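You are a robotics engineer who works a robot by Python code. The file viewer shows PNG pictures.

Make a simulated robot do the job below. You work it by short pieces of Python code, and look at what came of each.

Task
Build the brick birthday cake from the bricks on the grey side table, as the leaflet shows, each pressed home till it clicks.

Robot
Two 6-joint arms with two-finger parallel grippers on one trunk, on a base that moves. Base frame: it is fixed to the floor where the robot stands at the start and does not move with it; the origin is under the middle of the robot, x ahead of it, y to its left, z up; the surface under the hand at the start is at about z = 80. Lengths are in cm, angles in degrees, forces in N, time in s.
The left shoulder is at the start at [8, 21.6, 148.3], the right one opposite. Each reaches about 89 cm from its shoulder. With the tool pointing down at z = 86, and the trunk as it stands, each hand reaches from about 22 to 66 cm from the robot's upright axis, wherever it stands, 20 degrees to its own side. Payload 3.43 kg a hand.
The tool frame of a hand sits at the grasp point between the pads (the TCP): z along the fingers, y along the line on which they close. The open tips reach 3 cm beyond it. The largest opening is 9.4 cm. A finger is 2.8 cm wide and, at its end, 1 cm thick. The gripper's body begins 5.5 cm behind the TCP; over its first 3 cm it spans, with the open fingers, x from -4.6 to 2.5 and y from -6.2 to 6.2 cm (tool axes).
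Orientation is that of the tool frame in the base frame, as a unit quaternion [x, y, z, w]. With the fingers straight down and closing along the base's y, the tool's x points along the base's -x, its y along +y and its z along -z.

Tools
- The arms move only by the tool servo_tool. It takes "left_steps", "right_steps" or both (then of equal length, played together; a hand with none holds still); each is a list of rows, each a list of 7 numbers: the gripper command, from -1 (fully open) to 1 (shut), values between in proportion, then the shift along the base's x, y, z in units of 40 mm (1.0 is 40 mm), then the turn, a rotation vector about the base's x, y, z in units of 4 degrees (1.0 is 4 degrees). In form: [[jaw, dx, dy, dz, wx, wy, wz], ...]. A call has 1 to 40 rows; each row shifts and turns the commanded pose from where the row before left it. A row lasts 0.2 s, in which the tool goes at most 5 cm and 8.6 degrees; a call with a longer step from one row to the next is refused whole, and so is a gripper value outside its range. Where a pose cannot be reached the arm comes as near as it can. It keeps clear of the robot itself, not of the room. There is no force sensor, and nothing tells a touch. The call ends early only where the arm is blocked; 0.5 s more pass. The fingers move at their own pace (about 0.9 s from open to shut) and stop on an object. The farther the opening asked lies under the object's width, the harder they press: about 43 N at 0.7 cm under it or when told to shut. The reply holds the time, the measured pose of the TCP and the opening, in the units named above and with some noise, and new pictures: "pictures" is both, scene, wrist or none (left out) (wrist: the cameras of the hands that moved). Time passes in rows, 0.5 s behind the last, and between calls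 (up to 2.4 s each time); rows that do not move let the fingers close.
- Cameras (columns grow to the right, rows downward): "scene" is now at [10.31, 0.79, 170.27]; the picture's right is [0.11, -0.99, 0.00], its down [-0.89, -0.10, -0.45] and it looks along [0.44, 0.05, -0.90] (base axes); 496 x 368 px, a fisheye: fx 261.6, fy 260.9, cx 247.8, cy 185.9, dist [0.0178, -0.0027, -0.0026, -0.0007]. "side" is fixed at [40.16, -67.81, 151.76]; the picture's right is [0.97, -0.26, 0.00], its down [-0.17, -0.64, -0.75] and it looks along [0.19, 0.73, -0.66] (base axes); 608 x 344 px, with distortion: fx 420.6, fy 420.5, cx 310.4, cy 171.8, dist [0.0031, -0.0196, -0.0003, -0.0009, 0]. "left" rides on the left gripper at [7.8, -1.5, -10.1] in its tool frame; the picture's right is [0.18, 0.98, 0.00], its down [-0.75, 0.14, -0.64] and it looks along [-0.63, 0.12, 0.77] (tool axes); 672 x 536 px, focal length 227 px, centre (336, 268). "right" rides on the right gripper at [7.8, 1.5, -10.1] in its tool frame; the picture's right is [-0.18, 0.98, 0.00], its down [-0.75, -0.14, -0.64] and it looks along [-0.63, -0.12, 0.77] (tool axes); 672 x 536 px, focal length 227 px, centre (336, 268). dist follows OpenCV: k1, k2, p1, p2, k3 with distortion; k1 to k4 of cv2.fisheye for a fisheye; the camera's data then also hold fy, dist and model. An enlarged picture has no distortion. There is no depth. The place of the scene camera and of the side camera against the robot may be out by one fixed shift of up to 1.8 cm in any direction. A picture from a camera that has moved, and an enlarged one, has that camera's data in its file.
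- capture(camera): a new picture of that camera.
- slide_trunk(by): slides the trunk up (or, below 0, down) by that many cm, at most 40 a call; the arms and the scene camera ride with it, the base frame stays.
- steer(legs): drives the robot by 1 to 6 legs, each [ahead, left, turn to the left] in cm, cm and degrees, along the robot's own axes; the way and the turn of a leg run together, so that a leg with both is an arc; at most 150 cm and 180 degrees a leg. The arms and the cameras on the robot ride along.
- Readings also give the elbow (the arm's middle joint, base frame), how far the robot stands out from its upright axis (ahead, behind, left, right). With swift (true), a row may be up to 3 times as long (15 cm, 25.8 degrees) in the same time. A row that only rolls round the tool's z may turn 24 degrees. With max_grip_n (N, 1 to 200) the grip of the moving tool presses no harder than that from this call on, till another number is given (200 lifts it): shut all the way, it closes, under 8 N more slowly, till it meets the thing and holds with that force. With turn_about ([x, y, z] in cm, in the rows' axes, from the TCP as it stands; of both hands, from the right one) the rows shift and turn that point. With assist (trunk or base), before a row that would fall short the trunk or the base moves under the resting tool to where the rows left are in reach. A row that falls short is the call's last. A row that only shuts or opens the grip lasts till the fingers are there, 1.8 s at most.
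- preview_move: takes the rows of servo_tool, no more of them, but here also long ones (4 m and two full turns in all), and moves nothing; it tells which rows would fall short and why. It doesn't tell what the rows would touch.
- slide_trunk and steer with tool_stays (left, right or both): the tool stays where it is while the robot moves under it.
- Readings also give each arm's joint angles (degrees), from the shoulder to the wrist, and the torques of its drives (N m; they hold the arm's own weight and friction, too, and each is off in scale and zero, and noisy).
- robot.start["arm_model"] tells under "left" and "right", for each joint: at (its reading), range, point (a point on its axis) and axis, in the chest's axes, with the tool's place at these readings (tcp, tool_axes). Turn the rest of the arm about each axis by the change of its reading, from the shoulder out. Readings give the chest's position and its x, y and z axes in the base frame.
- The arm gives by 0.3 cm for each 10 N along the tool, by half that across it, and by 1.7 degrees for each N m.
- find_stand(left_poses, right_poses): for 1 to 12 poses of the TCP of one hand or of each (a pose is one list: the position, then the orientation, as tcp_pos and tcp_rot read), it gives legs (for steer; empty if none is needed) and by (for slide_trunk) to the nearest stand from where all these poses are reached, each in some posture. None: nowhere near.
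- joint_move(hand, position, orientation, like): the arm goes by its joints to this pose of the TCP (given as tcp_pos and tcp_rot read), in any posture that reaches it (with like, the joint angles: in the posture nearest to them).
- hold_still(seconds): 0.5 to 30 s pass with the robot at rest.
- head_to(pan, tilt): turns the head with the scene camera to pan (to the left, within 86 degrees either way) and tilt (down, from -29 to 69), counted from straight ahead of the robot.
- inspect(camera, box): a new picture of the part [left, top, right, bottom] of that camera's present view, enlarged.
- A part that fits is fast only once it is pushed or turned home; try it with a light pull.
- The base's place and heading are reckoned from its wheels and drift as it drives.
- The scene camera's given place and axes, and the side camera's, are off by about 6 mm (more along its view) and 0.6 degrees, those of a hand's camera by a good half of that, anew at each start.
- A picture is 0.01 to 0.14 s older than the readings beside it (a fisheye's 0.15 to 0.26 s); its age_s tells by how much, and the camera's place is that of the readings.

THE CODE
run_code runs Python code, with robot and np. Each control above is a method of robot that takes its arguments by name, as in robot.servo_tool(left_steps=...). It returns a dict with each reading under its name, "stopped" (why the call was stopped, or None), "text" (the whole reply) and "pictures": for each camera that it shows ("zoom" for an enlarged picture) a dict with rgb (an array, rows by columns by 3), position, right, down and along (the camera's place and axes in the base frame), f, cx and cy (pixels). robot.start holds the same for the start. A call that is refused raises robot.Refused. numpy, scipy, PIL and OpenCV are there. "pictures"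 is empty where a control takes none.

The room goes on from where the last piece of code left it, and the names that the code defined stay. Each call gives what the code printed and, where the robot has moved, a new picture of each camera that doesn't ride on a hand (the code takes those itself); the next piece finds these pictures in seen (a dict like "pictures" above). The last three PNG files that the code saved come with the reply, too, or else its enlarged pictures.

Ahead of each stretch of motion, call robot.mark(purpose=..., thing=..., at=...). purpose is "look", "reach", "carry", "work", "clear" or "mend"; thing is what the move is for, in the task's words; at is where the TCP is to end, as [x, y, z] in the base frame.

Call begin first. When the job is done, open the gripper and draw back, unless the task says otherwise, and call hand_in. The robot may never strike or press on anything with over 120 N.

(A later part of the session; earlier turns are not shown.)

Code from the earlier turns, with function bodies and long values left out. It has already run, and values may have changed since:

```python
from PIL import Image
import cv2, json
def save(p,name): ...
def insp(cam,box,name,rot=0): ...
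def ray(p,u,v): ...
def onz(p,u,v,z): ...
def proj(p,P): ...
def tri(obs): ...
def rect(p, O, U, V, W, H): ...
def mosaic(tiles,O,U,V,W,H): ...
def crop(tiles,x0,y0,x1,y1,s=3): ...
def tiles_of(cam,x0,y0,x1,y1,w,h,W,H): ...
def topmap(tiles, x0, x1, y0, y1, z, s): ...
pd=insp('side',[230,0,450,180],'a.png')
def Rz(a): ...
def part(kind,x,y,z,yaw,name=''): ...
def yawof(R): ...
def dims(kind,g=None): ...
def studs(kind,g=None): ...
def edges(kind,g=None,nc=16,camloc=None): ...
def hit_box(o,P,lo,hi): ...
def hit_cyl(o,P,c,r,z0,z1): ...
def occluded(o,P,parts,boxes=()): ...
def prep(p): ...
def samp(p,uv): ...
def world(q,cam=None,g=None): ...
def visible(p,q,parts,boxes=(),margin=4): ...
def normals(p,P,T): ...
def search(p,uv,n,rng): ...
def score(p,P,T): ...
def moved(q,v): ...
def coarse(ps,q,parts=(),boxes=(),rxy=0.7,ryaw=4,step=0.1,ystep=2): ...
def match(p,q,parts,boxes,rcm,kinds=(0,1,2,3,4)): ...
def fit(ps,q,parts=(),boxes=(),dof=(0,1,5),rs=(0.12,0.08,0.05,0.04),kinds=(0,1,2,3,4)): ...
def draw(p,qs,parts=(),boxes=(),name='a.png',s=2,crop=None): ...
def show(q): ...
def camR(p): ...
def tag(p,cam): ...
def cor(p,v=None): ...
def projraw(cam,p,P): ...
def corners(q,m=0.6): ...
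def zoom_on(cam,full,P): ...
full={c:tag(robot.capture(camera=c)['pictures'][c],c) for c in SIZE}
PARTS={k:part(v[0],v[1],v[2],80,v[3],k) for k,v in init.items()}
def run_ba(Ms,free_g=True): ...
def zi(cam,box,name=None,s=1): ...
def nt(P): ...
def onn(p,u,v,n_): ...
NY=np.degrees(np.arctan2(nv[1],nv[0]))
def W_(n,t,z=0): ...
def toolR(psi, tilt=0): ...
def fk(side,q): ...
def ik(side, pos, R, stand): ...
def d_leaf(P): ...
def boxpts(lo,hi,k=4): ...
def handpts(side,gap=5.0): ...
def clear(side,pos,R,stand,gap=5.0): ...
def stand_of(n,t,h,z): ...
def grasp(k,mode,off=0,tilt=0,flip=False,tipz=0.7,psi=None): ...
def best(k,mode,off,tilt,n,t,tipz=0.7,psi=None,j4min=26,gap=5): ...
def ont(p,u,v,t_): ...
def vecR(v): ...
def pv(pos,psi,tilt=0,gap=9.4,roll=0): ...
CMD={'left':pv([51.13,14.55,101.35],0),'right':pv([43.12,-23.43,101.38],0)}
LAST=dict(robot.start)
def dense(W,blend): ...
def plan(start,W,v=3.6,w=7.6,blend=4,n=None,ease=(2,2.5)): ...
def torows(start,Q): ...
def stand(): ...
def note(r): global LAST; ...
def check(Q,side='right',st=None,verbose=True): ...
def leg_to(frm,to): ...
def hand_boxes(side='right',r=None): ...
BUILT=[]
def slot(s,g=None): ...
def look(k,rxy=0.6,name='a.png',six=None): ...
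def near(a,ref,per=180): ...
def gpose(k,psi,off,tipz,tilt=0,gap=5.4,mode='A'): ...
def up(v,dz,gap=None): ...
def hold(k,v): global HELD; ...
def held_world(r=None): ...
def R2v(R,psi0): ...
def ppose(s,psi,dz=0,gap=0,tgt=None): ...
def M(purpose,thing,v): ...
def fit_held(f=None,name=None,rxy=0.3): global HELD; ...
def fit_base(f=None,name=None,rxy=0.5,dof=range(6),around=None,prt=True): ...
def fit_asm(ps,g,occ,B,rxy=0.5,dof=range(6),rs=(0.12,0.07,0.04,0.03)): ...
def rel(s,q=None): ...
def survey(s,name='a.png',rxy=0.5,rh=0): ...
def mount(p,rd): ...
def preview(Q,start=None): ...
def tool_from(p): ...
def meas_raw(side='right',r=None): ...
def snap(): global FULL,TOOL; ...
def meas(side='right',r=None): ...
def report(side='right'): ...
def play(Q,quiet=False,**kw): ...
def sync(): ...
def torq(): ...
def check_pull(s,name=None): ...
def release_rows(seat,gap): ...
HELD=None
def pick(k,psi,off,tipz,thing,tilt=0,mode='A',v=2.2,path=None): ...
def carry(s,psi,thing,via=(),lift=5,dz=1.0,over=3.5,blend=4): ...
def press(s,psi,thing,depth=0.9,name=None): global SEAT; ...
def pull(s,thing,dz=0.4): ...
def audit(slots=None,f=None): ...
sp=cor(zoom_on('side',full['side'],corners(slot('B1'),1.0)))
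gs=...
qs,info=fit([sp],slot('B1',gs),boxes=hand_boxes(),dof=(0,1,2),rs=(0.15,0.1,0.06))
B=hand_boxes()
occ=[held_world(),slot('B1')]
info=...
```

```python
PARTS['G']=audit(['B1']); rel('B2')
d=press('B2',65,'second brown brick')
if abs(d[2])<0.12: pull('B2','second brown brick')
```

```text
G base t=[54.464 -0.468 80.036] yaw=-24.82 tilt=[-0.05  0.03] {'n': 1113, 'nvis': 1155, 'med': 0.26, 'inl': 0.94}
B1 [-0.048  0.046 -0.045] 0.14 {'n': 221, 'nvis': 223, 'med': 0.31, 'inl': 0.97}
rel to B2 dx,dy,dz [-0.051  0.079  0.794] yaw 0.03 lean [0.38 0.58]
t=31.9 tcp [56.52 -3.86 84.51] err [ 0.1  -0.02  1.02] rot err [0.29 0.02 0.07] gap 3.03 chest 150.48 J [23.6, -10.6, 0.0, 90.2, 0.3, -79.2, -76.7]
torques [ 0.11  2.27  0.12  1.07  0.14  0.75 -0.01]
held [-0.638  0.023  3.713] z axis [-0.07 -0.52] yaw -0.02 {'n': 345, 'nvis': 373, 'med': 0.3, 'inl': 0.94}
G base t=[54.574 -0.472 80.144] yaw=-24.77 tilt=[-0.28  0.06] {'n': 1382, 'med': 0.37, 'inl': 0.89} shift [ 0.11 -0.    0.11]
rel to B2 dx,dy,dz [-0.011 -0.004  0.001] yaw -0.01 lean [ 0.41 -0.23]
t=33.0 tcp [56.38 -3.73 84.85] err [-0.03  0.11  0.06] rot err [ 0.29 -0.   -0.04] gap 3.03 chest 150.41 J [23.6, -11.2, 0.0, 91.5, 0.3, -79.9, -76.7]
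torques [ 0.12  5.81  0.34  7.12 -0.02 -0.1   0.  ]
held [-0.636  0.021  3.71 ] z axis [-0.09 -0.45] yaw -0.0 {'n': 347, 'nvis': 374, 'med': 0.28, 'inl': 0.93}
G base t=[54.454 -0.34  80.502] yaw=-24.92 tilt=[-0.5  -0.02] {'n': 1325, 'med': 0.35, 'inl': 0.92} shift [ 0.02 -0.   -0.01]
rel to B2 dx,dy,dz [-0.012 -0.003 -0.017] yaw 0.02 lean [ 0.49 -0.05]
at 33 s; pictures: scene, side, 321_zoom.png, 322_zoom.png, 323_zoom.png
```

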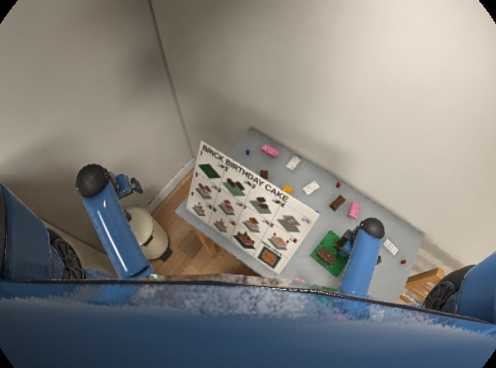

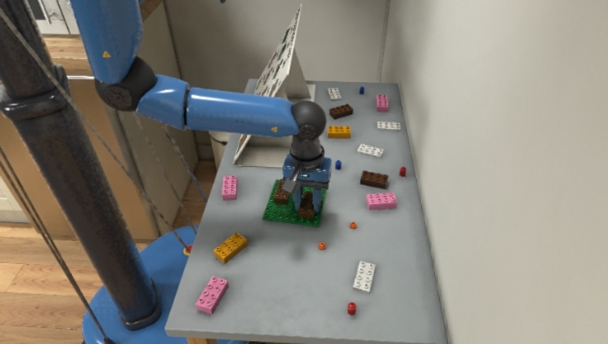

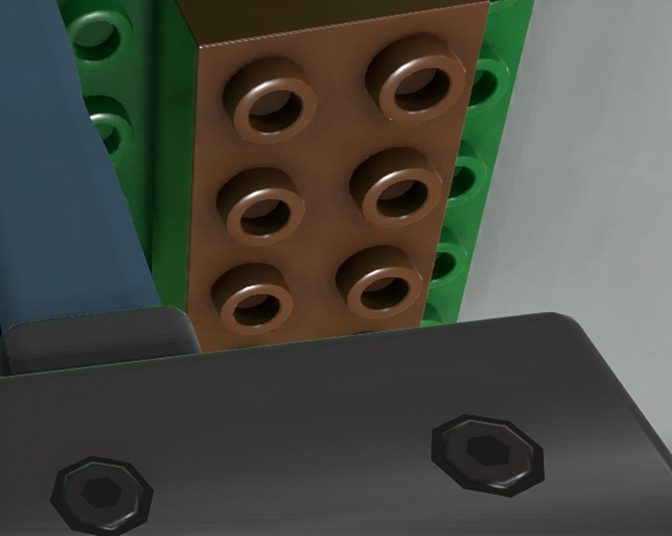

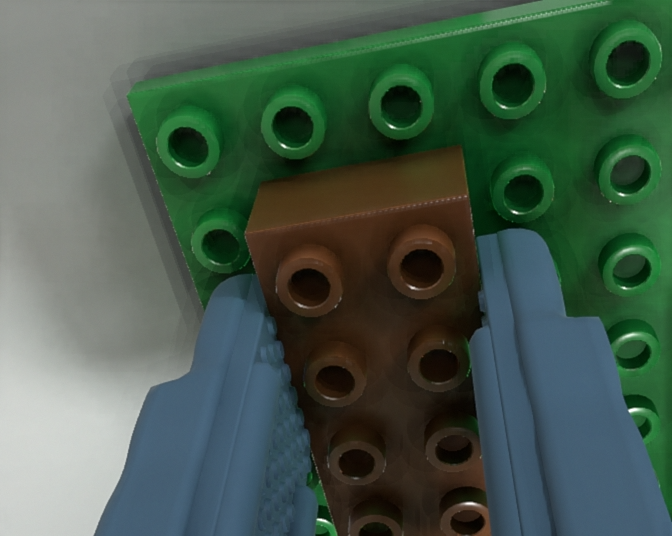

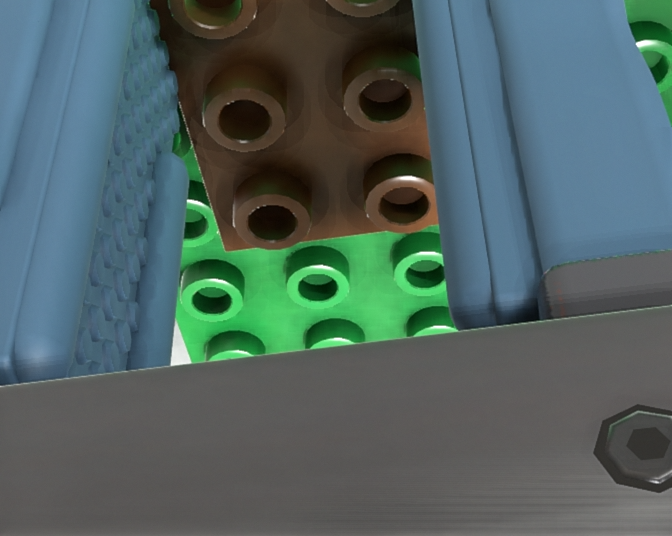

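```python
def level(g,z=80.05): return dict(g,t=np.array([g['t'][0],g['t'][1],z]),R=Rz(yawof(g['R'])))
def letgo(s,thing,gap=4.6):
    global HELD
    seat=up(SEAT,-0.02); M('clear',thing,up(seat,5)); play(release_rows(seat,gap),quiet=True); BUILT.append(s); HELD=None; PARTS['G']=level(PARTS['G'])
def reach(k,psi,off,tipz,thing,via=(),lift=6,hov=3.2,tilt=0,gap=5.2,mode='A',over=2.5,name='a.png',blend=4):
    g=gpose(k,psi,off,tipz,tilt,gap,mode); h=up(g,hov); c=CMD['right']; Q=plan(c,[up(c,lift),*via,up(h,over),h],blend=blend); check(Q)
    M('reach',thing,g); play(Q); return look(k,name=name)
def intool(q):
    tp,tR=meas(); return tR.T@(q['t']-tp),near(yawof(tR.T@q['R']),0,90)
def pick2(k,psi,off,tipz,thing,tilt=0,mode='A',tol=0.08,tolz=0.25,path=None,gap=None):
    sync(); g=gpose(k,psi,off,tipz,tilt,gap=gap or CMD['right'][6],mode=mode)
    Q=plan(CMD['right'],[g],v=1.6) if path is None else path(g); check(Q); M('reach',thing,g); play(Q)
    look(k,rxy=0.4,name=None); g=gpose(k,psi,off,tipz,tilt,gap=CMD['right'][6],mode=mode); tp,tR=meas(); e=vecR(g).T@(g[:3]-tp); print('left to go (tool axes)',np.round(e,3))
    if abs(e[0])>tol or abs(e[1])>0.25 or abs(e[2])>tolz:
        g=CMD['right'].copy(); g[:3]+=vecR(g)@e; Q=np.vstack([g,up(g,0,0)])
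    else: Q=up(CMD['right'],0,0)[None]
    play(Q); R=vecR(g); global HELD
    q=PARTS[k]; v=gpose(k,psi,off,tipz,tilt,mode=mode); hold(k,v); return fit_held(name='a.png')
PARTS['G']=dict(PARTS['G'],t=np.array([54.5,-0.44,80.05]),R=Rz(-24.82))
letgo('B2','second brown brick')
reach('Bc',-32,-1.6,0.9,'third brown brick',name=None)
pick2('Bc',-32,-1.6,0.9,'third brown brick');
```

```text
17 rows {'arm': 7.0, 'hand': 7.7, 'wall': 7.2, 'j4': 65.1, 'j1max': 23.0, 'j4max': 100.0, 'j6max': 90.0, 'rollmax': 76.0}
t=38.5 tcp [73.21  2.29 86.91] err [-0.04 -0.19 -0.21] rot err [ 0.05 -0.13 -0.06] gap 5.15 chest 150.45 J [11.0, 15.0, 0.0, 65.2, -0.1, -80.0, 33.3]
Bc brick t=[74.459  1.674 79.993] yaw=-32.15 tilt=[0. 0.] {'n': 383, 'nvis': 387, 'med': 0.35, 'inl': 0.94} shift [-0.15  0.05 -0.03]
4 rows {'arm': 6.6, 'hand': 11.3, 'wall': 7.2, 'j4': 56.1, 'j1max': 11.0, 'j4max': 64.0, 'j6max': 79.0, 'rollmax': 34.0}
t=40.2 tcp [73.17  2.51 84.15] err [ 0.07 -0.02  0.25] rot err [-0.09 -0.18  0.11] gap 5.15 chest 150.45 J [10.6, 17.0, 0.0, 56.7, -0.1, -73.6, 33.6]
Bc brick t=[74.49   1.631 80.181] yaw=-32.17 tilt=[0. 0.] {'n': 384, 'nvis': 385, 'med': 0.36, 'inl': 0.92} shift [ 0.03 -0.04  0.19]
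left to go (tool axes) [ 0.02  -0.04   0.064]
t=40.9 tcp [73.06  2.37 84.22] err [-0.05 -0.15  0.33] rot err [-0.23 -0.18  0.02] gap 3.03 chest 150.45 J [10.6, 16.9, 0.0, 57.1, -0.2, -73.8, 33.6]
held [-1.559e+00 -3.000e-03  4.053e+00] z axis [-0.18 -0.24] yaw 0.55 {'n': 318, 'nvis': 356, 'med': 0.3, 'inl': 0.95}
at 41 s; pictures: scene, side, a.png
```

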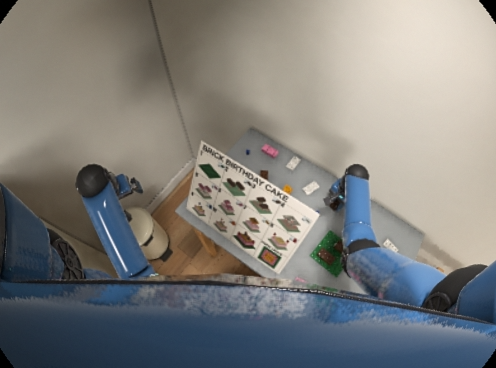

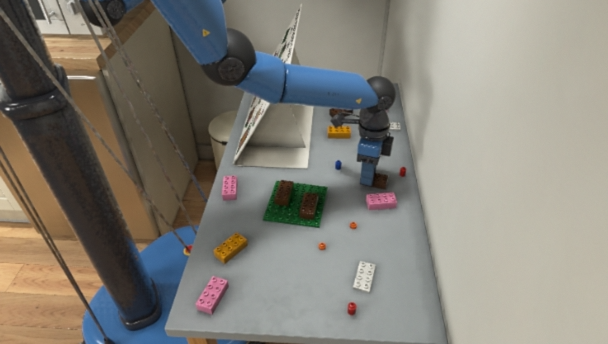

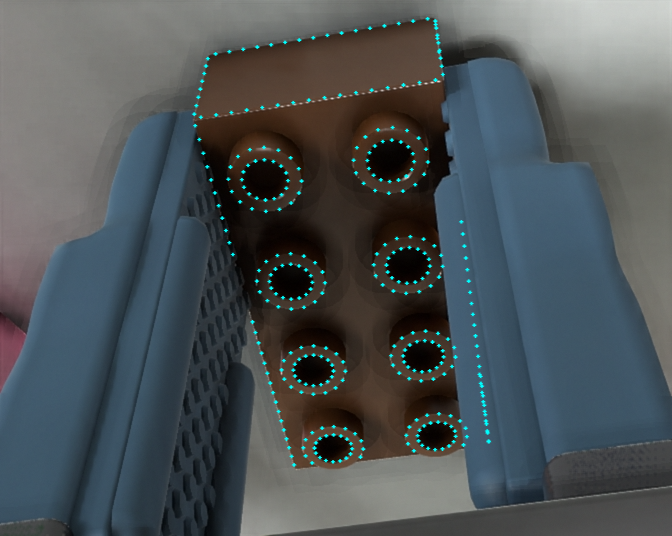

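```python
def off(v,dx,dy,dz=0):
    v=v.copy(); v[:3]+=PARTS['G']['R']@np.array([dx,dy,0.])+[0,0,dz]; return v
def carry(s,psi,thing,via=(),lift=5,dz=1.1,over=3.5,blend=4,side=(0,0),name='a.png',Q=None):
    if Q is None:
        sync(); h=off(ppose(s,psi,dz),*side); Q=plan(CMD['right'],[up(CMD['right'],lift),*via,up(h,over),h],blend=blend if not any(side) else [blend]*(1+len(via))+[2.0])
    check(Q); M('carry',thing,ppose(s,psi,0)); play(Q); return survey(s,rh=0.3,name=name)
carry('B4',-25,'third brown brick',lift=5.5,dz=1.45,side=(0.45,0.45))
```

```text
9 rows {'arm': 5.5, 'hand': 2.5, 'wall': 7.4, 'j4': 61.0, 'j1max': 11.0, 'j4max': 101.0, 'j6max': 90.0, 'rollmax': 34.0}
t=43.2 tcp [56.64  2.74 85.93] err [ 0.17  0.06 -0.26] rot err [ 0.14  0.26 -0.22] gap 3.02 chest 150.45 J [9.1, -12.0, 0.0, 94.5, -0.2, -82.7, 27.5]
held [-1.538  0.005  4.03 ] z axis [-0.32 -0.36] yaw 0.52 {'n': 317, 'nvis': 365, 'med': 0.31, 'inl': 0.91}
G base t=[54.624 -0.639 80.021] yaw=-24.81 tilt=[-0.24  0.02] {'n': 2252, 'med': 0.37, 'inl': 0.92} shift [ 0.12 -0.2  -0.03]
rel to B4 dx,dy,dz [0.346 0.713 1.221] yaw -0.2 lean [ 0.67 -0.05]
at 43 s; pictures: scene, side, a.png
```

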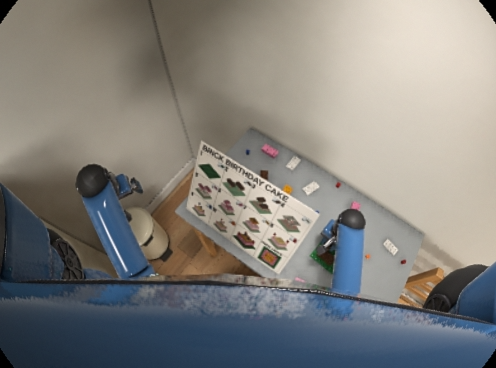

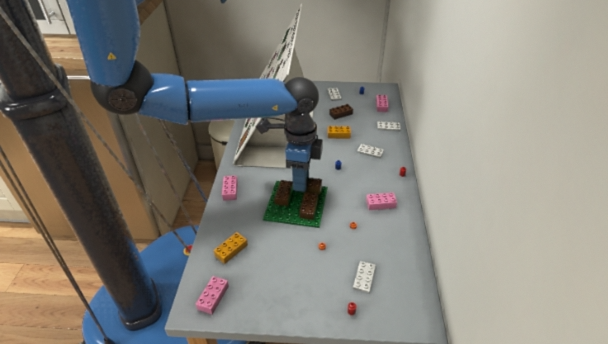

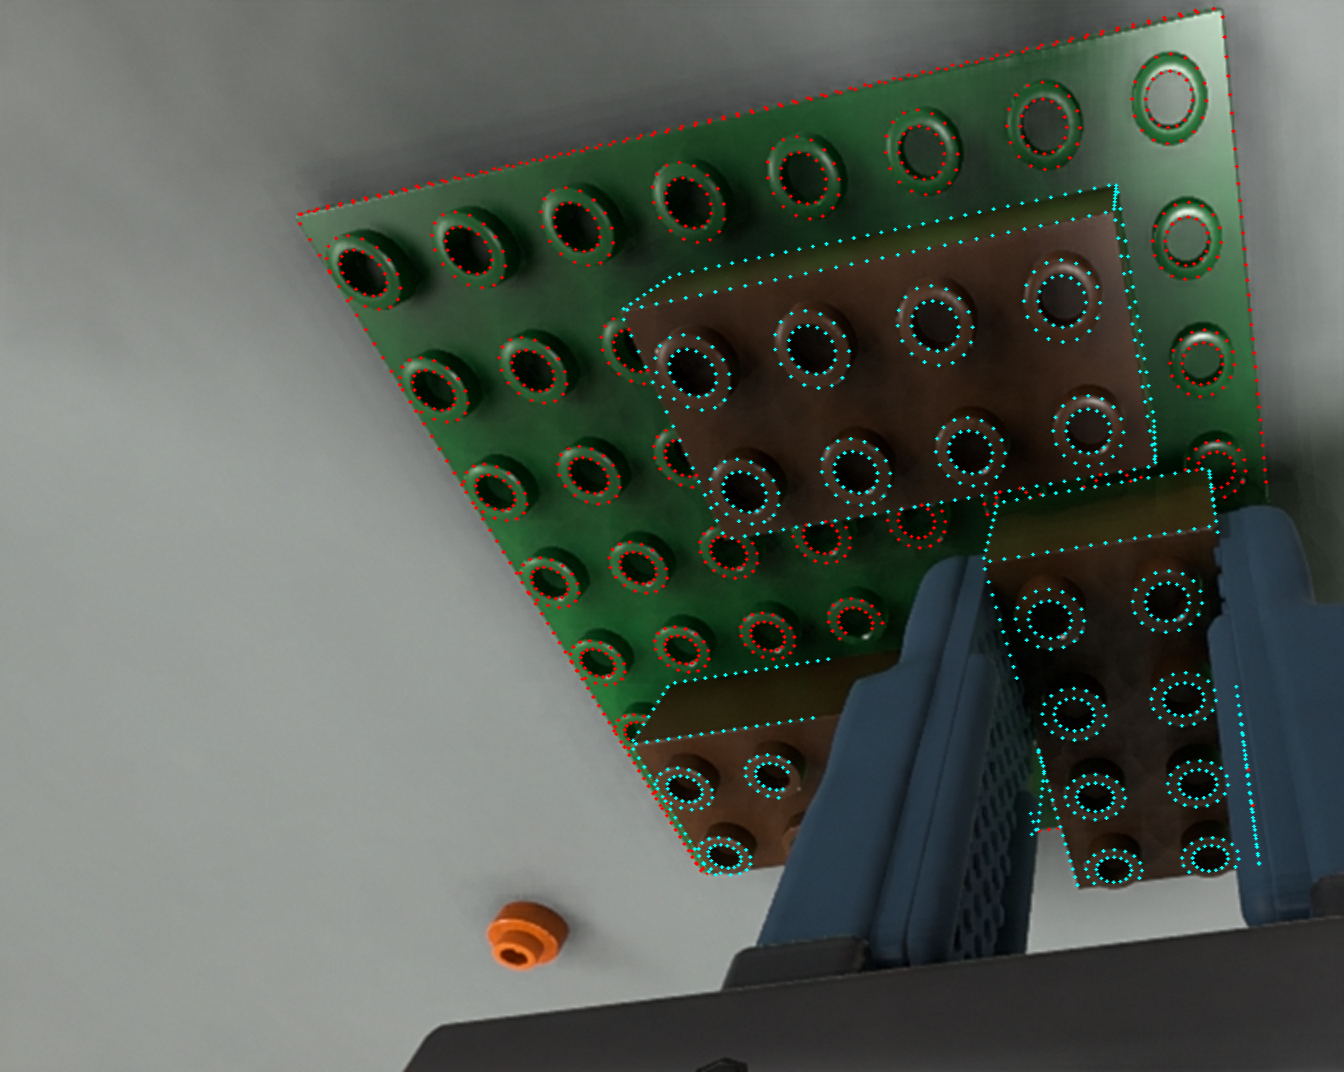

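```python
def press(s,psi,thing,depth=1.0,name='a.png',side=None):
    global SEAT
    sync(); SEAT=ppose(s,psi,0.0); dz=CMD['right'][2]-SEAT[2]; b=up(SEAT,-depth)
    if side is None:
        a=up(SEAT,0.5); Q=plan(CMD['right'],[a],n=2)
    else:
        a1=off(up(SEAT,max(dz-0.1,0.6)),*side); a=up(SEAT,0.45); Q=np.vstack([plan(CMD['right'],[a1],n=2),plan(a1,[a],n=2)])
    Q=np.vstack([Q,plan(a,[b],n=5,ease=(1,1.5)),b])
    M('work',thing,SEAT); play(Q); print('torques',torq())
    f=snap(); q,p=fit_held(f,rxy=0.15); g,ps=fit_base(f,name=name,rxy=0.4); return rel(s,q)
d=press('B4',-25,'third brown brick',side=(0.02,0.03))
if abs(d[2])<0.1: pull('B4','third brown brick')
```

```text
t=45.2 tcp [55.97  2.37 85.18] err [-0.02  0.12  1.5 ] rot err [-0.22 -0.02 -0.13] gap 3.02 chest 150.5 J [9.7, -12.3, 0.0, 92.9, -0.7, -80.3, 27.0]
torques [ 0.48 -1.15  0.32 -1.44  0.19  1.12 -0.08]
held [-1.536e+00 -1.000e-03  4.033e+00] z axis [-0.51 -0.1 ] yaw 0.41 {'n': 302, 'nvis': 348, 'med': 0.35, 'inl': 0.9}
G base t=[54.531 -0.623 80.107] yaw=-24.70 tilt=[-0.18 -0.01] {'n': 1999, 'med': 0.38, 'inl': 0.93} shift [-0.09  0.02  0.09]
rel to B4 dx,dy,dz [0.039 0.098 0.411] yaw -0.12 lean [0.02 0.45]
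at 45 s; pictures: scene, side, a.png
```

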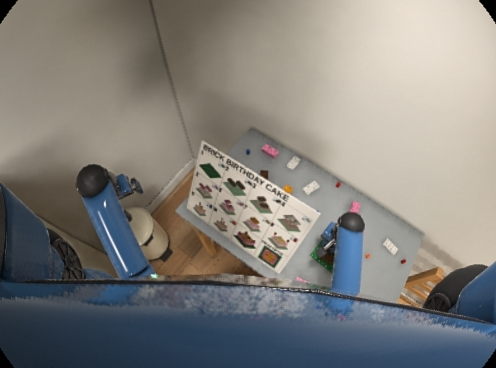

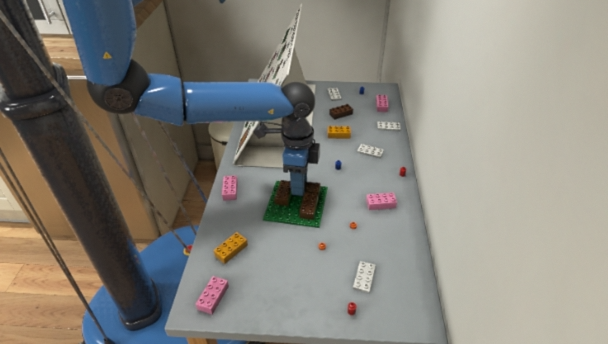

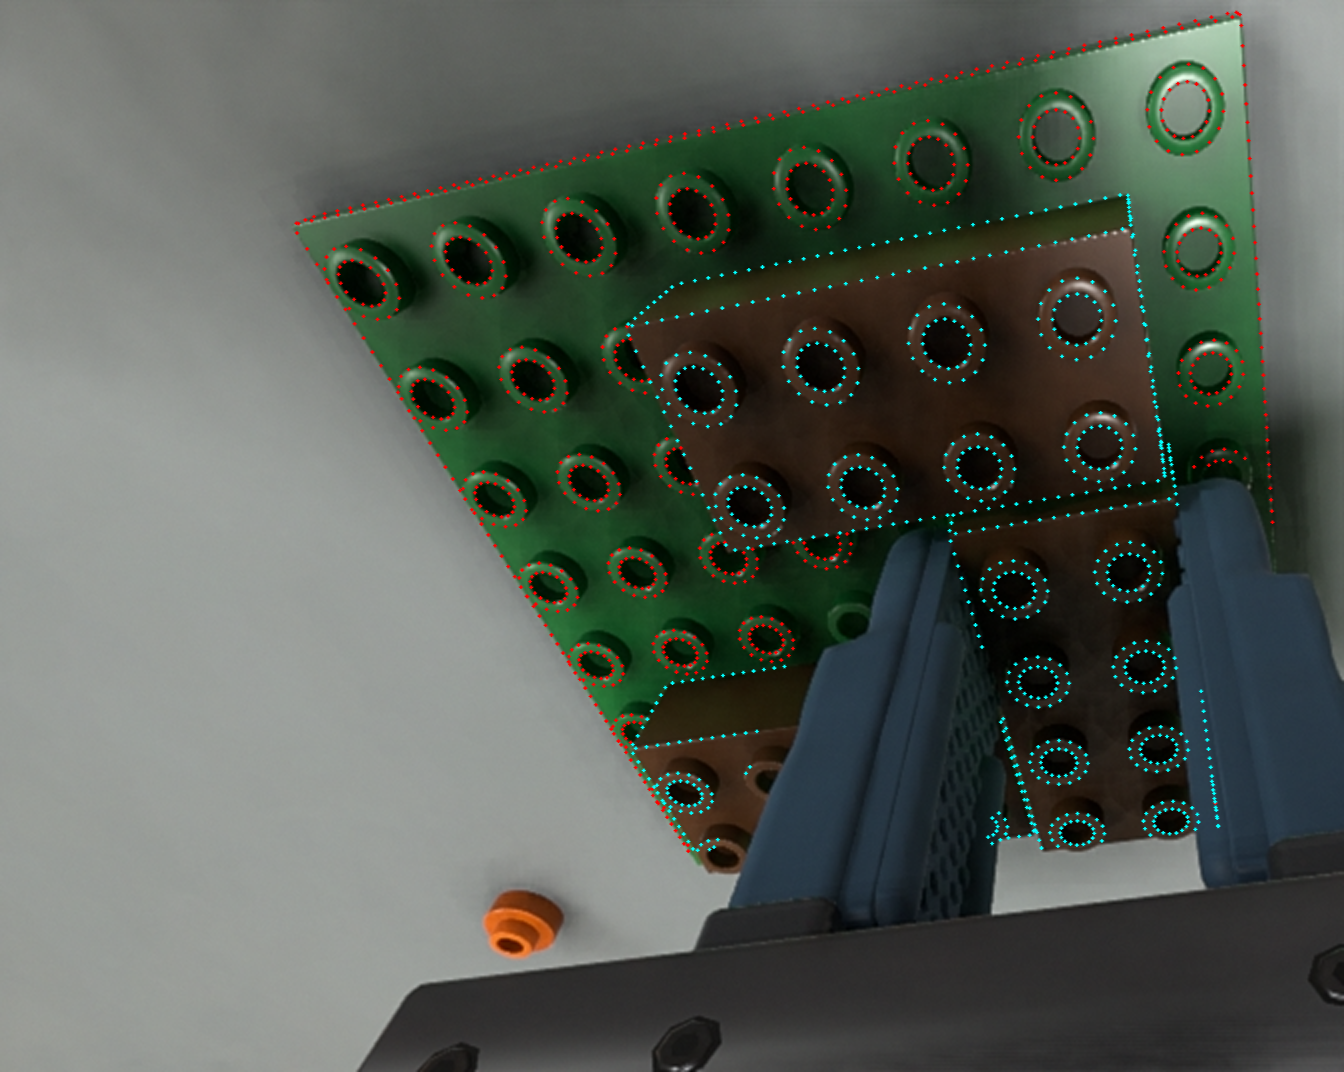

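```python
def nudge(d,dz,n=2,thing='',purpose='work'):
    b=off(CMD['right'],-d[0],-d[1]); b[2]=SEAT[2]+dz; M(purpose,thing,SEAT); play(plan(CMD['right'],[b],n=n))
a=CMD['right'].copy(); a[2]=SEAT[2]+0.55; b=off(a,-0.04,-0.10)
M('mend','third brown brick',SEAT); play(np.vstack([plan(CMD['right'],[a],n=2),b])); print(torq()); d=survey('B4',rxy=0.25,rh=0.1,name=None)
zi('side',[250,165,352,223],'a.png',2);
```

```text
t=46.2 tcp [55.79  2.28 85.4 ] err [-0.12  0.1   0.16] rot err [ 0.04 -0.07 -0.11] gap 3.02 chest 150.35 J [10.0, -13.2, 0.0, 94.4, -0.5, -80.8, 26.6]
[-0.23  5.07  0.    6.67 -0.01  0.06  0.01]
held [-1.537 -0.014  4.035] z axis [-0.51  0.22] yaw 0.45 {'n': 297, 'nvis': 345, 'med': 0.34, 'inl': 0.94}
G base t=[54.482 -0.607 80.036] yaw=-24.85 tilt=[-0.11 -0.05] {'n': 1975, 'med': 0.37, 'inl': 0.93} shift [-0.05  0.02 -0.07]
rel to B4 dx,dy,dz [-0.048 -0.047  0.694] yaw 0.0 lean [0.   0.53]
at 46 s; pictures: scene, side, a.png
```

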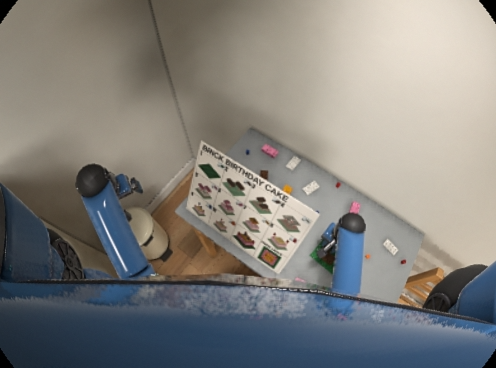

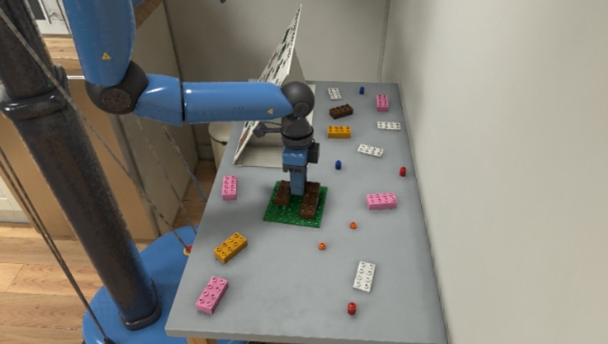

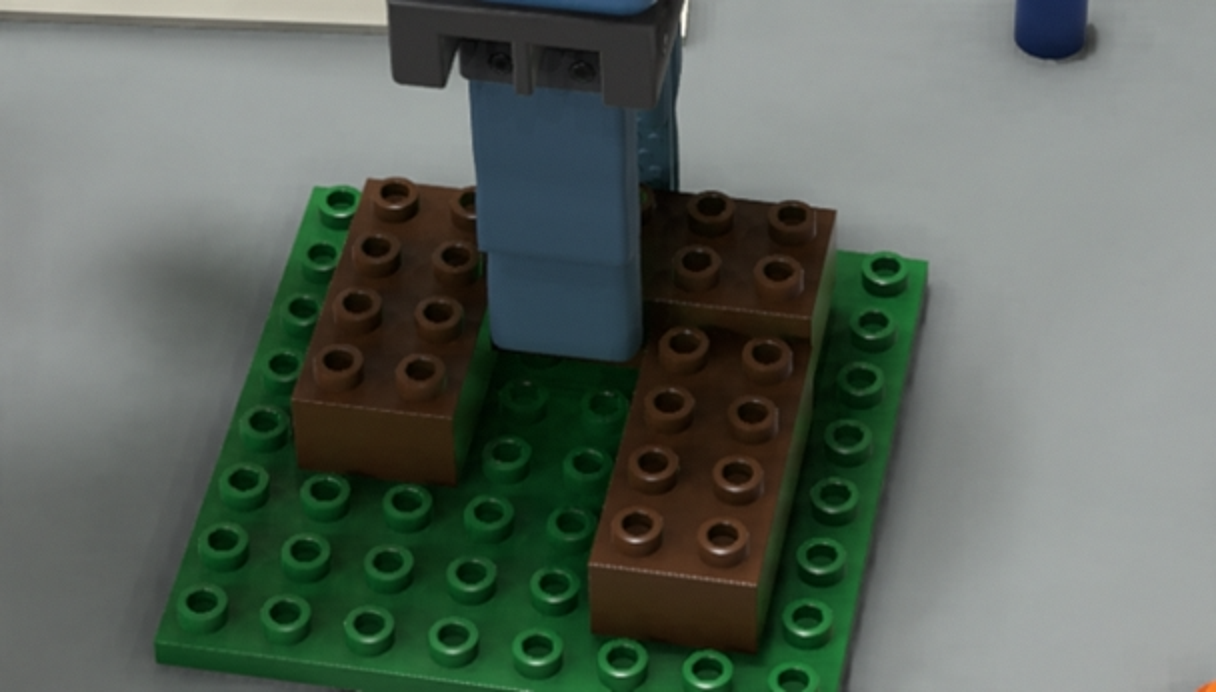

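```python
def lower(s,psi,thing,dz=0.08,gain=1.0,n=3):
    global SEAT
    sync(); SEAT=ppose(s,psi,0.0); c=CMD['right']; SEAT[:2]=c[:2]+gain*(SEAT[:2]-c[:2]); SEAT[3:6]=c[3:6]+gain*(SEAT[3:6]-c[3:6])
    a=up(SEAT,min(c[2]-SEAT[2],0.55)); M('work',thing,SEAT); play(np.vstack([a,plan(a,[up(SEAT,dz)],n=n-1)])); print('torques',torq()); return survey(s,rxy=0.25,rh=0.1,name=None)
def push(s,thing,depth=1.0,name='a.png'):
    b=CMD['right'].copy(); b[2]=SEAT[2]-depth; M('work',thing,SEAT); play(np.vstack([plan(CMD['right'],[b],n=4,ease=(1,1.5)),b])); print('torques',torq())
    f=snap(); q,p=fit_held(f,rxy=0.15); g,ps=fit_base(f,name=name,rxy=0.4); return rel(s,q)
d=lower('B4',-25,'third brown brick',gain=0.7)
if d[2]<0.37:
    d=push('B4','third brown brick')
    if abs(d[2])<0.1: pull('B4','third brown brick')
```

```text
t=47.2 tcp [55.79  2.19 85.16] err [-0.03 -0.08  0.38] rot err [-0.17  0.05  0.22] gap 3.02 chest 150.54 J [10.1, -12.9, 0.0, 93.4, -0.3, -79.9, 26.3]
torques [ 0.06  4.32  0.34  4.82  0.18  0.2  -0.17]
held [-1.538 -0.015  4.036] z axis [-0.51  0.24] yaw 0.43 {'n': 292, 'nvis': 345, 'med': 0.32, 'inl': 0.92}
G base t=[54.446 -0.713 80.187] yaw=-24.67 tilt=[-0.15 -0.01] {'n': 1987, 'med': 0.37, 'inl': 0.94} shift [-0.04 -0.11  0.15]
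rel to B4 dx,dy,dz [-0.005  0.001  0.311] yaw 0.06 lean [0.02 0.33]
t=48.2 tcp [55.91  2.31 84.9 ] err [0.09 0.04 1.2 ] rot err [-0.26 -0.38  0.1 ] gap 3.02 chest 150.49 J [10.0, -12.7, 0.0, 92.5, -0.4, -79.0, 26.5]
torques [-0.27  1.42  0.19  0.7   0.51  0.84 -0.17]
held [-1.558 -0.02   4.057] z axis [-0.4   0.29] yaw 0.44 {'n': 293, 'nvis': 345, 'med': 0.35, 'inl': 0.94}
G base t=[54.587 -0.597 80.22 ] yaw=-24.66 tilt=[-0.16 -0.02] {'n': 2023, 'med': 0.35, 'inl': 0.94} shift [0.14 0.12 0.03]
rel to B4 dx,dy,dz [ 0.019 -0.007  0.005] yaw -0.07 lean [-0.51  0.3 ]
t=49.3 tcp [55.73  2.18 85.15] err [-0.09 -0.09  0.05] rot err [-0.18 -0.03  0.25] gap 3.02 chest 150.38 J [10.1, -13.2, 0.0, 93.8, -0.3, -80.0, 26.2]
torques [0.12 5.76 0.27 6.92 0.   0.09 0.03]
held [-1.551 -0.02   4.05 ] z axis [-0.44  0.35] yaw 0.43 {'n': 292, 'nvis': 344, 'med': 0.34, 'inl': 0.91}
G base t=[54.388 -0.723 80.48 ] yaw=-24.52 tilt=[ 0.14 -0.08] {'n': 1998, 'med': 0.34, 'inl': 0.94} shift [-0.01  0.01 -0.02]
rel to B4 dx,dy,dz [ 0.012 -0.007  0.009] yaw -0.06 lean [-0.42  0.36]
at 49 s; pictures: scene, side, a.png
```

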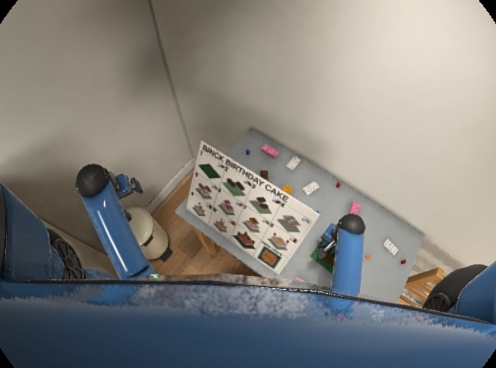

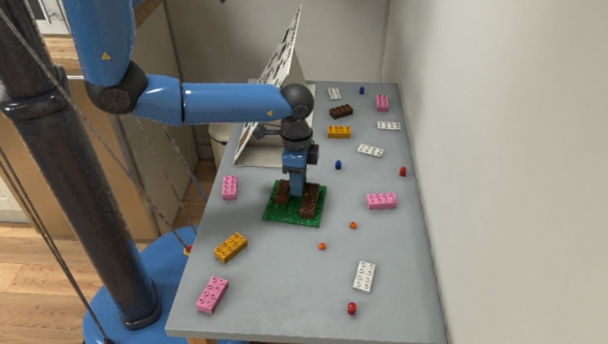

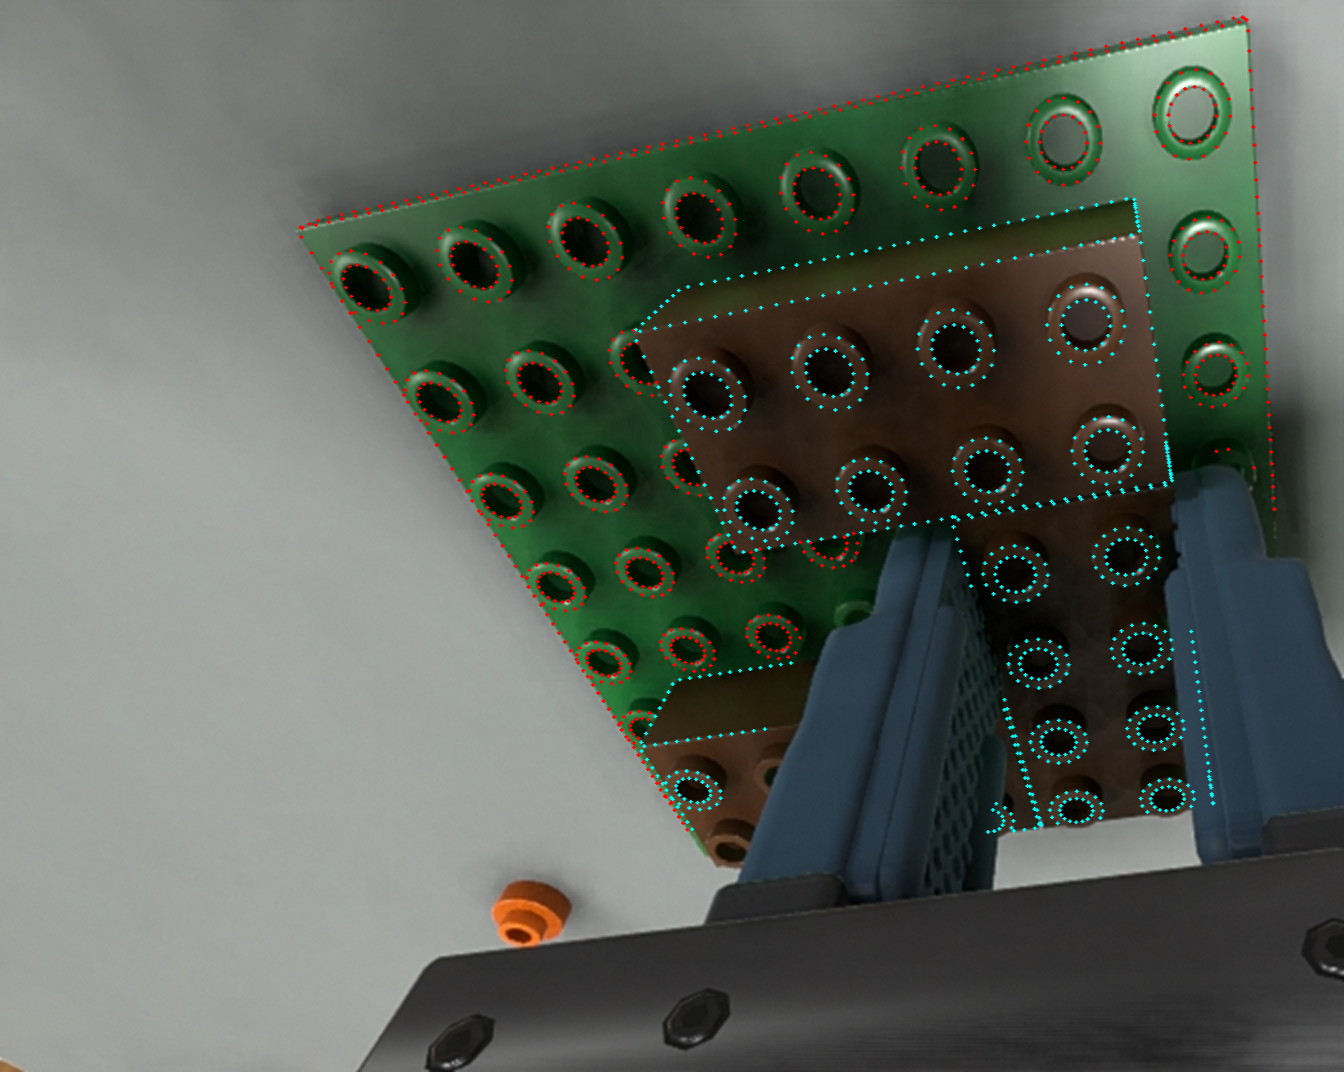

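```python
def turned(st,dh,z=None): return (st[0],st[1],st[2]+dh,st[3] if z is None else z)
def ride(v,st,dh):
    c=np.array([st[0],st[1],0]); w=v.copy(); w[:3]=c+Rz(dh)@(v[:3]-c); w[3]+=dh; return w
def slant(g,dz,k,direction):
    v=g.copy(); v[:3]+=np.array([np.cos(np.radians(direction))*k*dz,np.sin(np.radians(direction))*k*dz,dz]); return v
st=stand(); print(st,nt(np.array([st[0],st[1],0])),st[2]-NY)
g=gpose('Bd',12,1.6,0.95,gap=5.2)
for dh in (14,16,18,20,22):
    s2=turned(st,dh); o=[]
    for k in (0,0.5,0.8):
        cs=[clear('right',slant(g,dz,k,g[3])[:3],vecR(g),s2,5.2) for dz in(0,1,2,3,5,8,12)]
        o.append(' '.join('%.1f'%c['arm'] if c else 'X' for c in cs))
    print(dh,'j4',None if cs[0] is None else round(cs[0]['j4'],1),'|'.join(o))
```

```text
(17.04, 20.76, np.float64(12.151581038789589), 150.38) [ 9.7 25.   0. ] 30.296378416591295
14 j4 None X X 5.2 4.8 4.6 5.0 5.9|X X X X 7.9 9.0 10.9|X X X X X X X
16 j4 None X 4.8 4.2 4.1 4.1 4.6 5.5|X X 6.0 6.1 6.8 8.1 9.9|X X X X X X X
18 j4 20.2 4.5 3.8 3.5 3.5 3.6 4.2 5.1|4.5 4.6 4.8 5.2 6.0 7.3 9.0|4.5 5.1 5.9 6.6 8.3 11.1 X
20 j4 29.0 3.4 3.1 3.0 3.0 3.2 3.9 4.8|3.4 3.7 4.0 4.4 5.3 6.6 8.3|3.4 4.1 4.8 5.6 7.1 9.7 13.8
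22 j4 34.5 2.7 2.5 2.5 2.5 2.8 3.5 4.5|2.7 3.0 3.4 3.8 4.7 6.0 7.6|2.7 3.3 4.1 4.8 6.3 8.6 12.2
at 49 s; pictures: none, as the robot has not moved
```

```python
def sweep(v,st,dh,side='right'):
    K=[clear(side,ride(v,st,a)[:3],vecR(ride(v,st,a)),turned(st,a),5.2) for a in np.linspace(0,dh,15)]
    o={a:round(float(min(k[a] for k in K)),1) for a in('arm','hand','wall')}; print('sweep',o); return o
def turn(dh,purpose,thing,at):
    st=stand(); M(purpose,thing,at); r=note(robot.steer(legs=[[0,0,float(dh)]])); s2=stand()
    CMD['right']=ride(CMD['right'],st,s2[2]-st[2]); CMD['right'][:2]+=np.array(s2[:2])-np.array(st[:2]); report(); print('stand',np.round(s2,2),nt(np.array([s2[0],s2[1],0])),round(s2[2]-NY,1),r['stopped'])
    if r['stopped'] or 'bump' in r['text']: print(r['text']); raise RuntimeError('base')
PARTS['G']=dict(PARTS['G'],t=np.array([54.5,-0.63,80.05]),R=Rz(-24.7))
st=stand(); g=gpose('Bd',12,1.6,0.95,gap=5.2); high=slant(g,10,0.2,g[3]); pre=ride(high,st,-20); print(nt(pre[:3]))
c=up(SEAT,0,4.6); Q=plan(c,[up(c,7),pre],blend=5); check(Q); o=sweep(pre,st,20); print(preview(Q))
if min(o.values())>2.5:
    letgo('B4','third brown brick')
    M('reach','fourth brown brick',g); play(plan(CMD['right'],[up(CMD['right'],7),pre],blend=5))
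    turn(20,'reach','fourth brown brick',g)
    zi('side',[200,20,440,170],'a.png',2)
```

```text
[72.7 35.3 94. ]
11 rows {'arm': 5.3, 'hand': 0.3, 'wall': 3.4, 'j4': 58.9, 'j1max': 10.0, 'j4max': 104.0, 'j6max': 94.0, 'rollmax': 26.0}
sweep {'arm': 5.3, 'hand': 5.0, 'wall': 3.4}
every row is in reach
t=53.6 tcp [80.12 11.12 93.99] err [0.02 0.25 0.02] rot err [-0.22  0.06  0.1 ] gap 5.72 chest 150.39 J [1.2, 27.3, 0.0, 59.5, -0.3, -86.8, 18.5]
t=55.2 tcp [79.65 33.41 94.05] err [0.01 0.23 0.08] rot err [-0.22 -0.    0.05] gap 5.13 chest 150.45 J [1.3, 27.3, 0.0, 59.4, -0.3, -86.7, 18.5]
stand [ 17.23  20.76  32.41 150.45] [ 9.9 25.1  0. ] 50.6 None
at 55 s; pictures: scene, side, a.png
```

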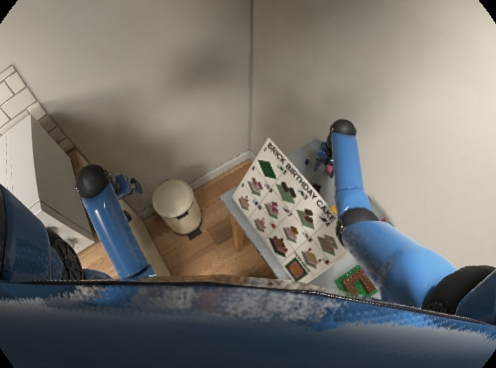

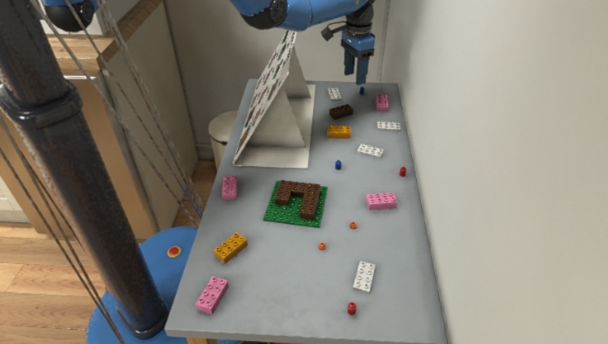

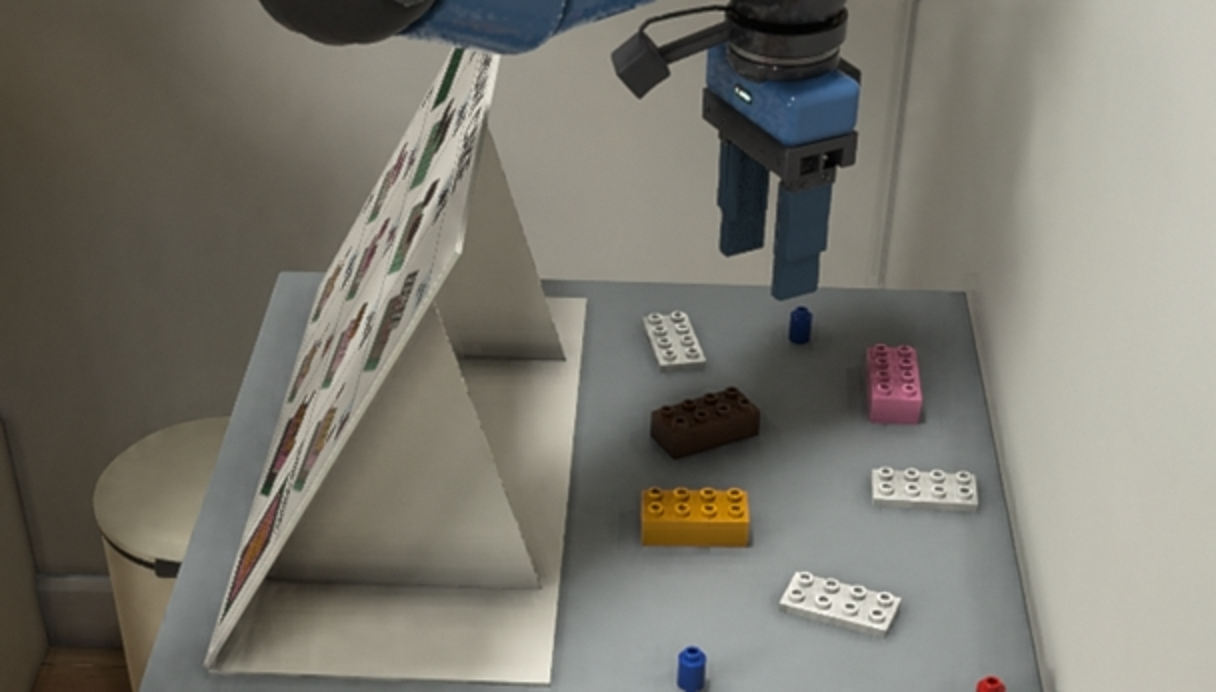

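```python
def leaflet_check():
    p=zi('side',[230,0,450,180]); a=cv2.cvtColor(np.asarray(pd['rgb']),cv2.COLOR_RGB2GRAY).astype(np.float32); b=cv2.cvtColor(np.asarray(p['rgb']),cv2.COLOR_RGB2GRAY).astype(np.float32); out=[]
    for (x0,y0,x1,y1) in [(222,295,255,335),(228,150,268,200),(196,95,225,150)]:
        m=cv2.matchTemplate(b[y0-8:y1+8,x0-8:x1+8],a[y0:y1,x0:x1],cv2.TM_CCOEFF_NORMED); j,i=np.unravel_index(m.argmax(),m.shape); out.append((int(i-8),int(j-8),round(float(m.max()),2)))
    print('leaflet shift px',out)
leaflet_check()
_plan=plan
def plan(start,W,**kw):
    Q=_plan(np.r_[start[:6],0],[np.r_[w[:6],0] for w in W],**kw); Q[:,6]=W[-1][6]
    if len(W)>1 and abs(W[0][6]-W[-1][6])>1e-6:
        k=int(np.argmin(np.linalg.norm(Q[:,:3]-W[0][:3],axis=1))); Q[:k,6]=W[0][6]
    return Q
_check=check
def check(Q,side='right',st=None,verbose=True,lim=1.2):
    D=np.vstack([Q[:1],*[np.linspace(a,b,3)[1:] for a,b in zip(Q[:-1],Q[1:])]]) if len(Q)>1 else Q
    o=_check(D,side,st,verbose)
    if o is None or min(o['arm'],o['hand'],o['wall'])<lim: raise RuntimeError('too close: %s'%o)
    return o
for k in ['Wd','Ob','Wc','Pd','Lb','Bd']:
    try: look(k,name='a.png' if k=='Bd' else None)
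    except Exception as e: print(k,e)
save(FULL,'b.png')
```

```text
leaflet shift px [(0, 0, 0.94), (0, 0, 1.0), (-1, 2, 0.62)]
Wd plate t=[77.009 42.059 80.089] yaw=85.06 tilt=[0. 0.] {'n': 273, 'nvis': 409, 'med': 0.23, 'inl': 1.0} shift [-0.42 -0.48  0.07]
Ob brick t=[72.095 22.856 80.099] yaw=-15.76 tilt=[0. 0.] {'n': 401, 'nvis': 406, 'med': 0.19, 'inl': 1.0} shift [-0.22  0.33  0.08]
Wc plate t=[87.088 22.924 80.118] yaw=-20.20 tilt=[0. 0.] {'n': 300, 'nvis': 306, 'med': 0.17, 'inl': 1.0} shift [-0.24  0.43  0.1 ]
Pd brick t=[89.308 33.818 80.086] yaw=71.43 tilt=[0. 0.] {'n': 409, 'nvis': 418, 'med': 0.19, 'inl': 1.0} shift [-0.29  0.46  0.07]
Lb cyl t=[85.676 41.438 80.019] yaw=13.09 tilt=[0. 0.] None shift [-0.6 -0.6  0. ]
Bd brick t=[75.881 32.632 80.137] yaw=12.59 tilt=[0. 0.] {'n': 424, 'nvis': 424, 'med': 0.44, 'inl': 0.96} shift [-0.28  0.37  0.12]
at 55 s; pictures: a.png, b.png
```

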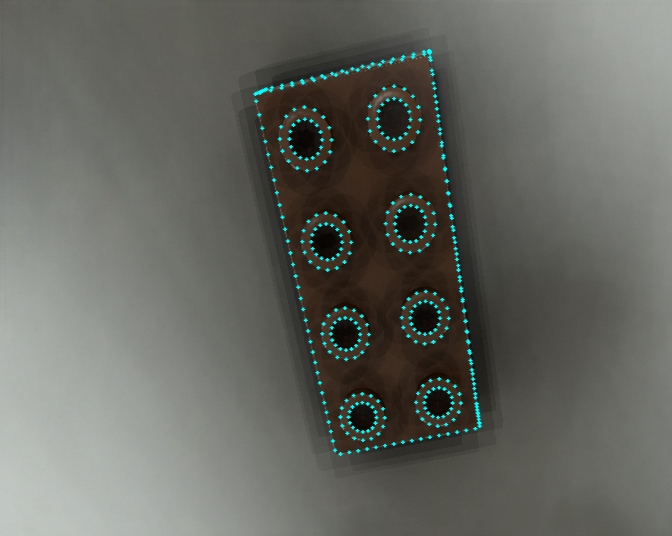

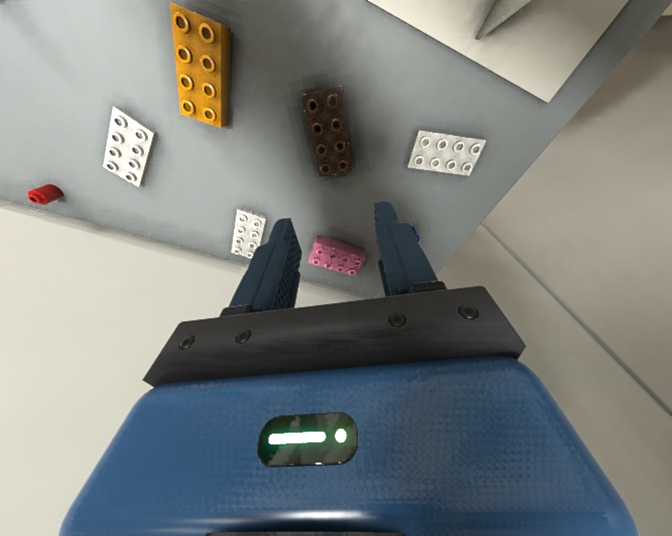

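```python
PARTS['Lb']=part('cyl',86.0,42.45,80.05,0,'Lb'); PARTS['Wd']=part('plate',77.1,42.95,80.08,85,'Wd')
look('Wd',rxy=1.2,name='b.png')
sync(); g=gpose('Bd',12,1.6,0.95,gap=5.2); h=slant(g,3,0.3,g[3]); Q=plan(CMD['right'],[h],v=2.5); check(Q)
M('reach','fourth brown brick',g); play(Q); look('Bd',name=None)
print(LAST['right_elbow'],ik('right',*meas(),stand())['E'])
zi('side',[240,0,400,90],'a.png',2);
```

```text
Wd plate t=[77.147 43.655 80.086] yaw=85.06 tilt=[0. 0.] {'n': 396, 'nvis': 409, 'med': 0.24, 'inl': 0.99} shift [0.05 0.7  0.01]
9 rows {'arm': 3.6, 'hand': 4.7, 'wall': 10.6, 'j4': 42.5, 'j1max': 1.0, 'j4max': 58.0, 'j6max': 85.0, 'rollmax': 19.0}
t=56.6 tcp [78.3  33.24 87.24] err [-0.02  0.07  0.15] rot err [-0.28 -0.16  0.05] gap 5.13 chest 150.5 J [0.7, 29.4, 0.0, 43.0, -0.3, -72.4, 19.1]
Bd brick t=[75.946 32.663 80.19 ] yaw=12.59 tilt=[0. 0.] {'n': 423, 'nvis': 424, 'med': 0.4, 'inl': 0.96} shift [0.06 0.03 0.05]
[53.22, 17.71, 120.7] [ 53.49563338  17.94268525 120.88062323]
at 57 s; pictures: scene, side, b.png, a.png
```

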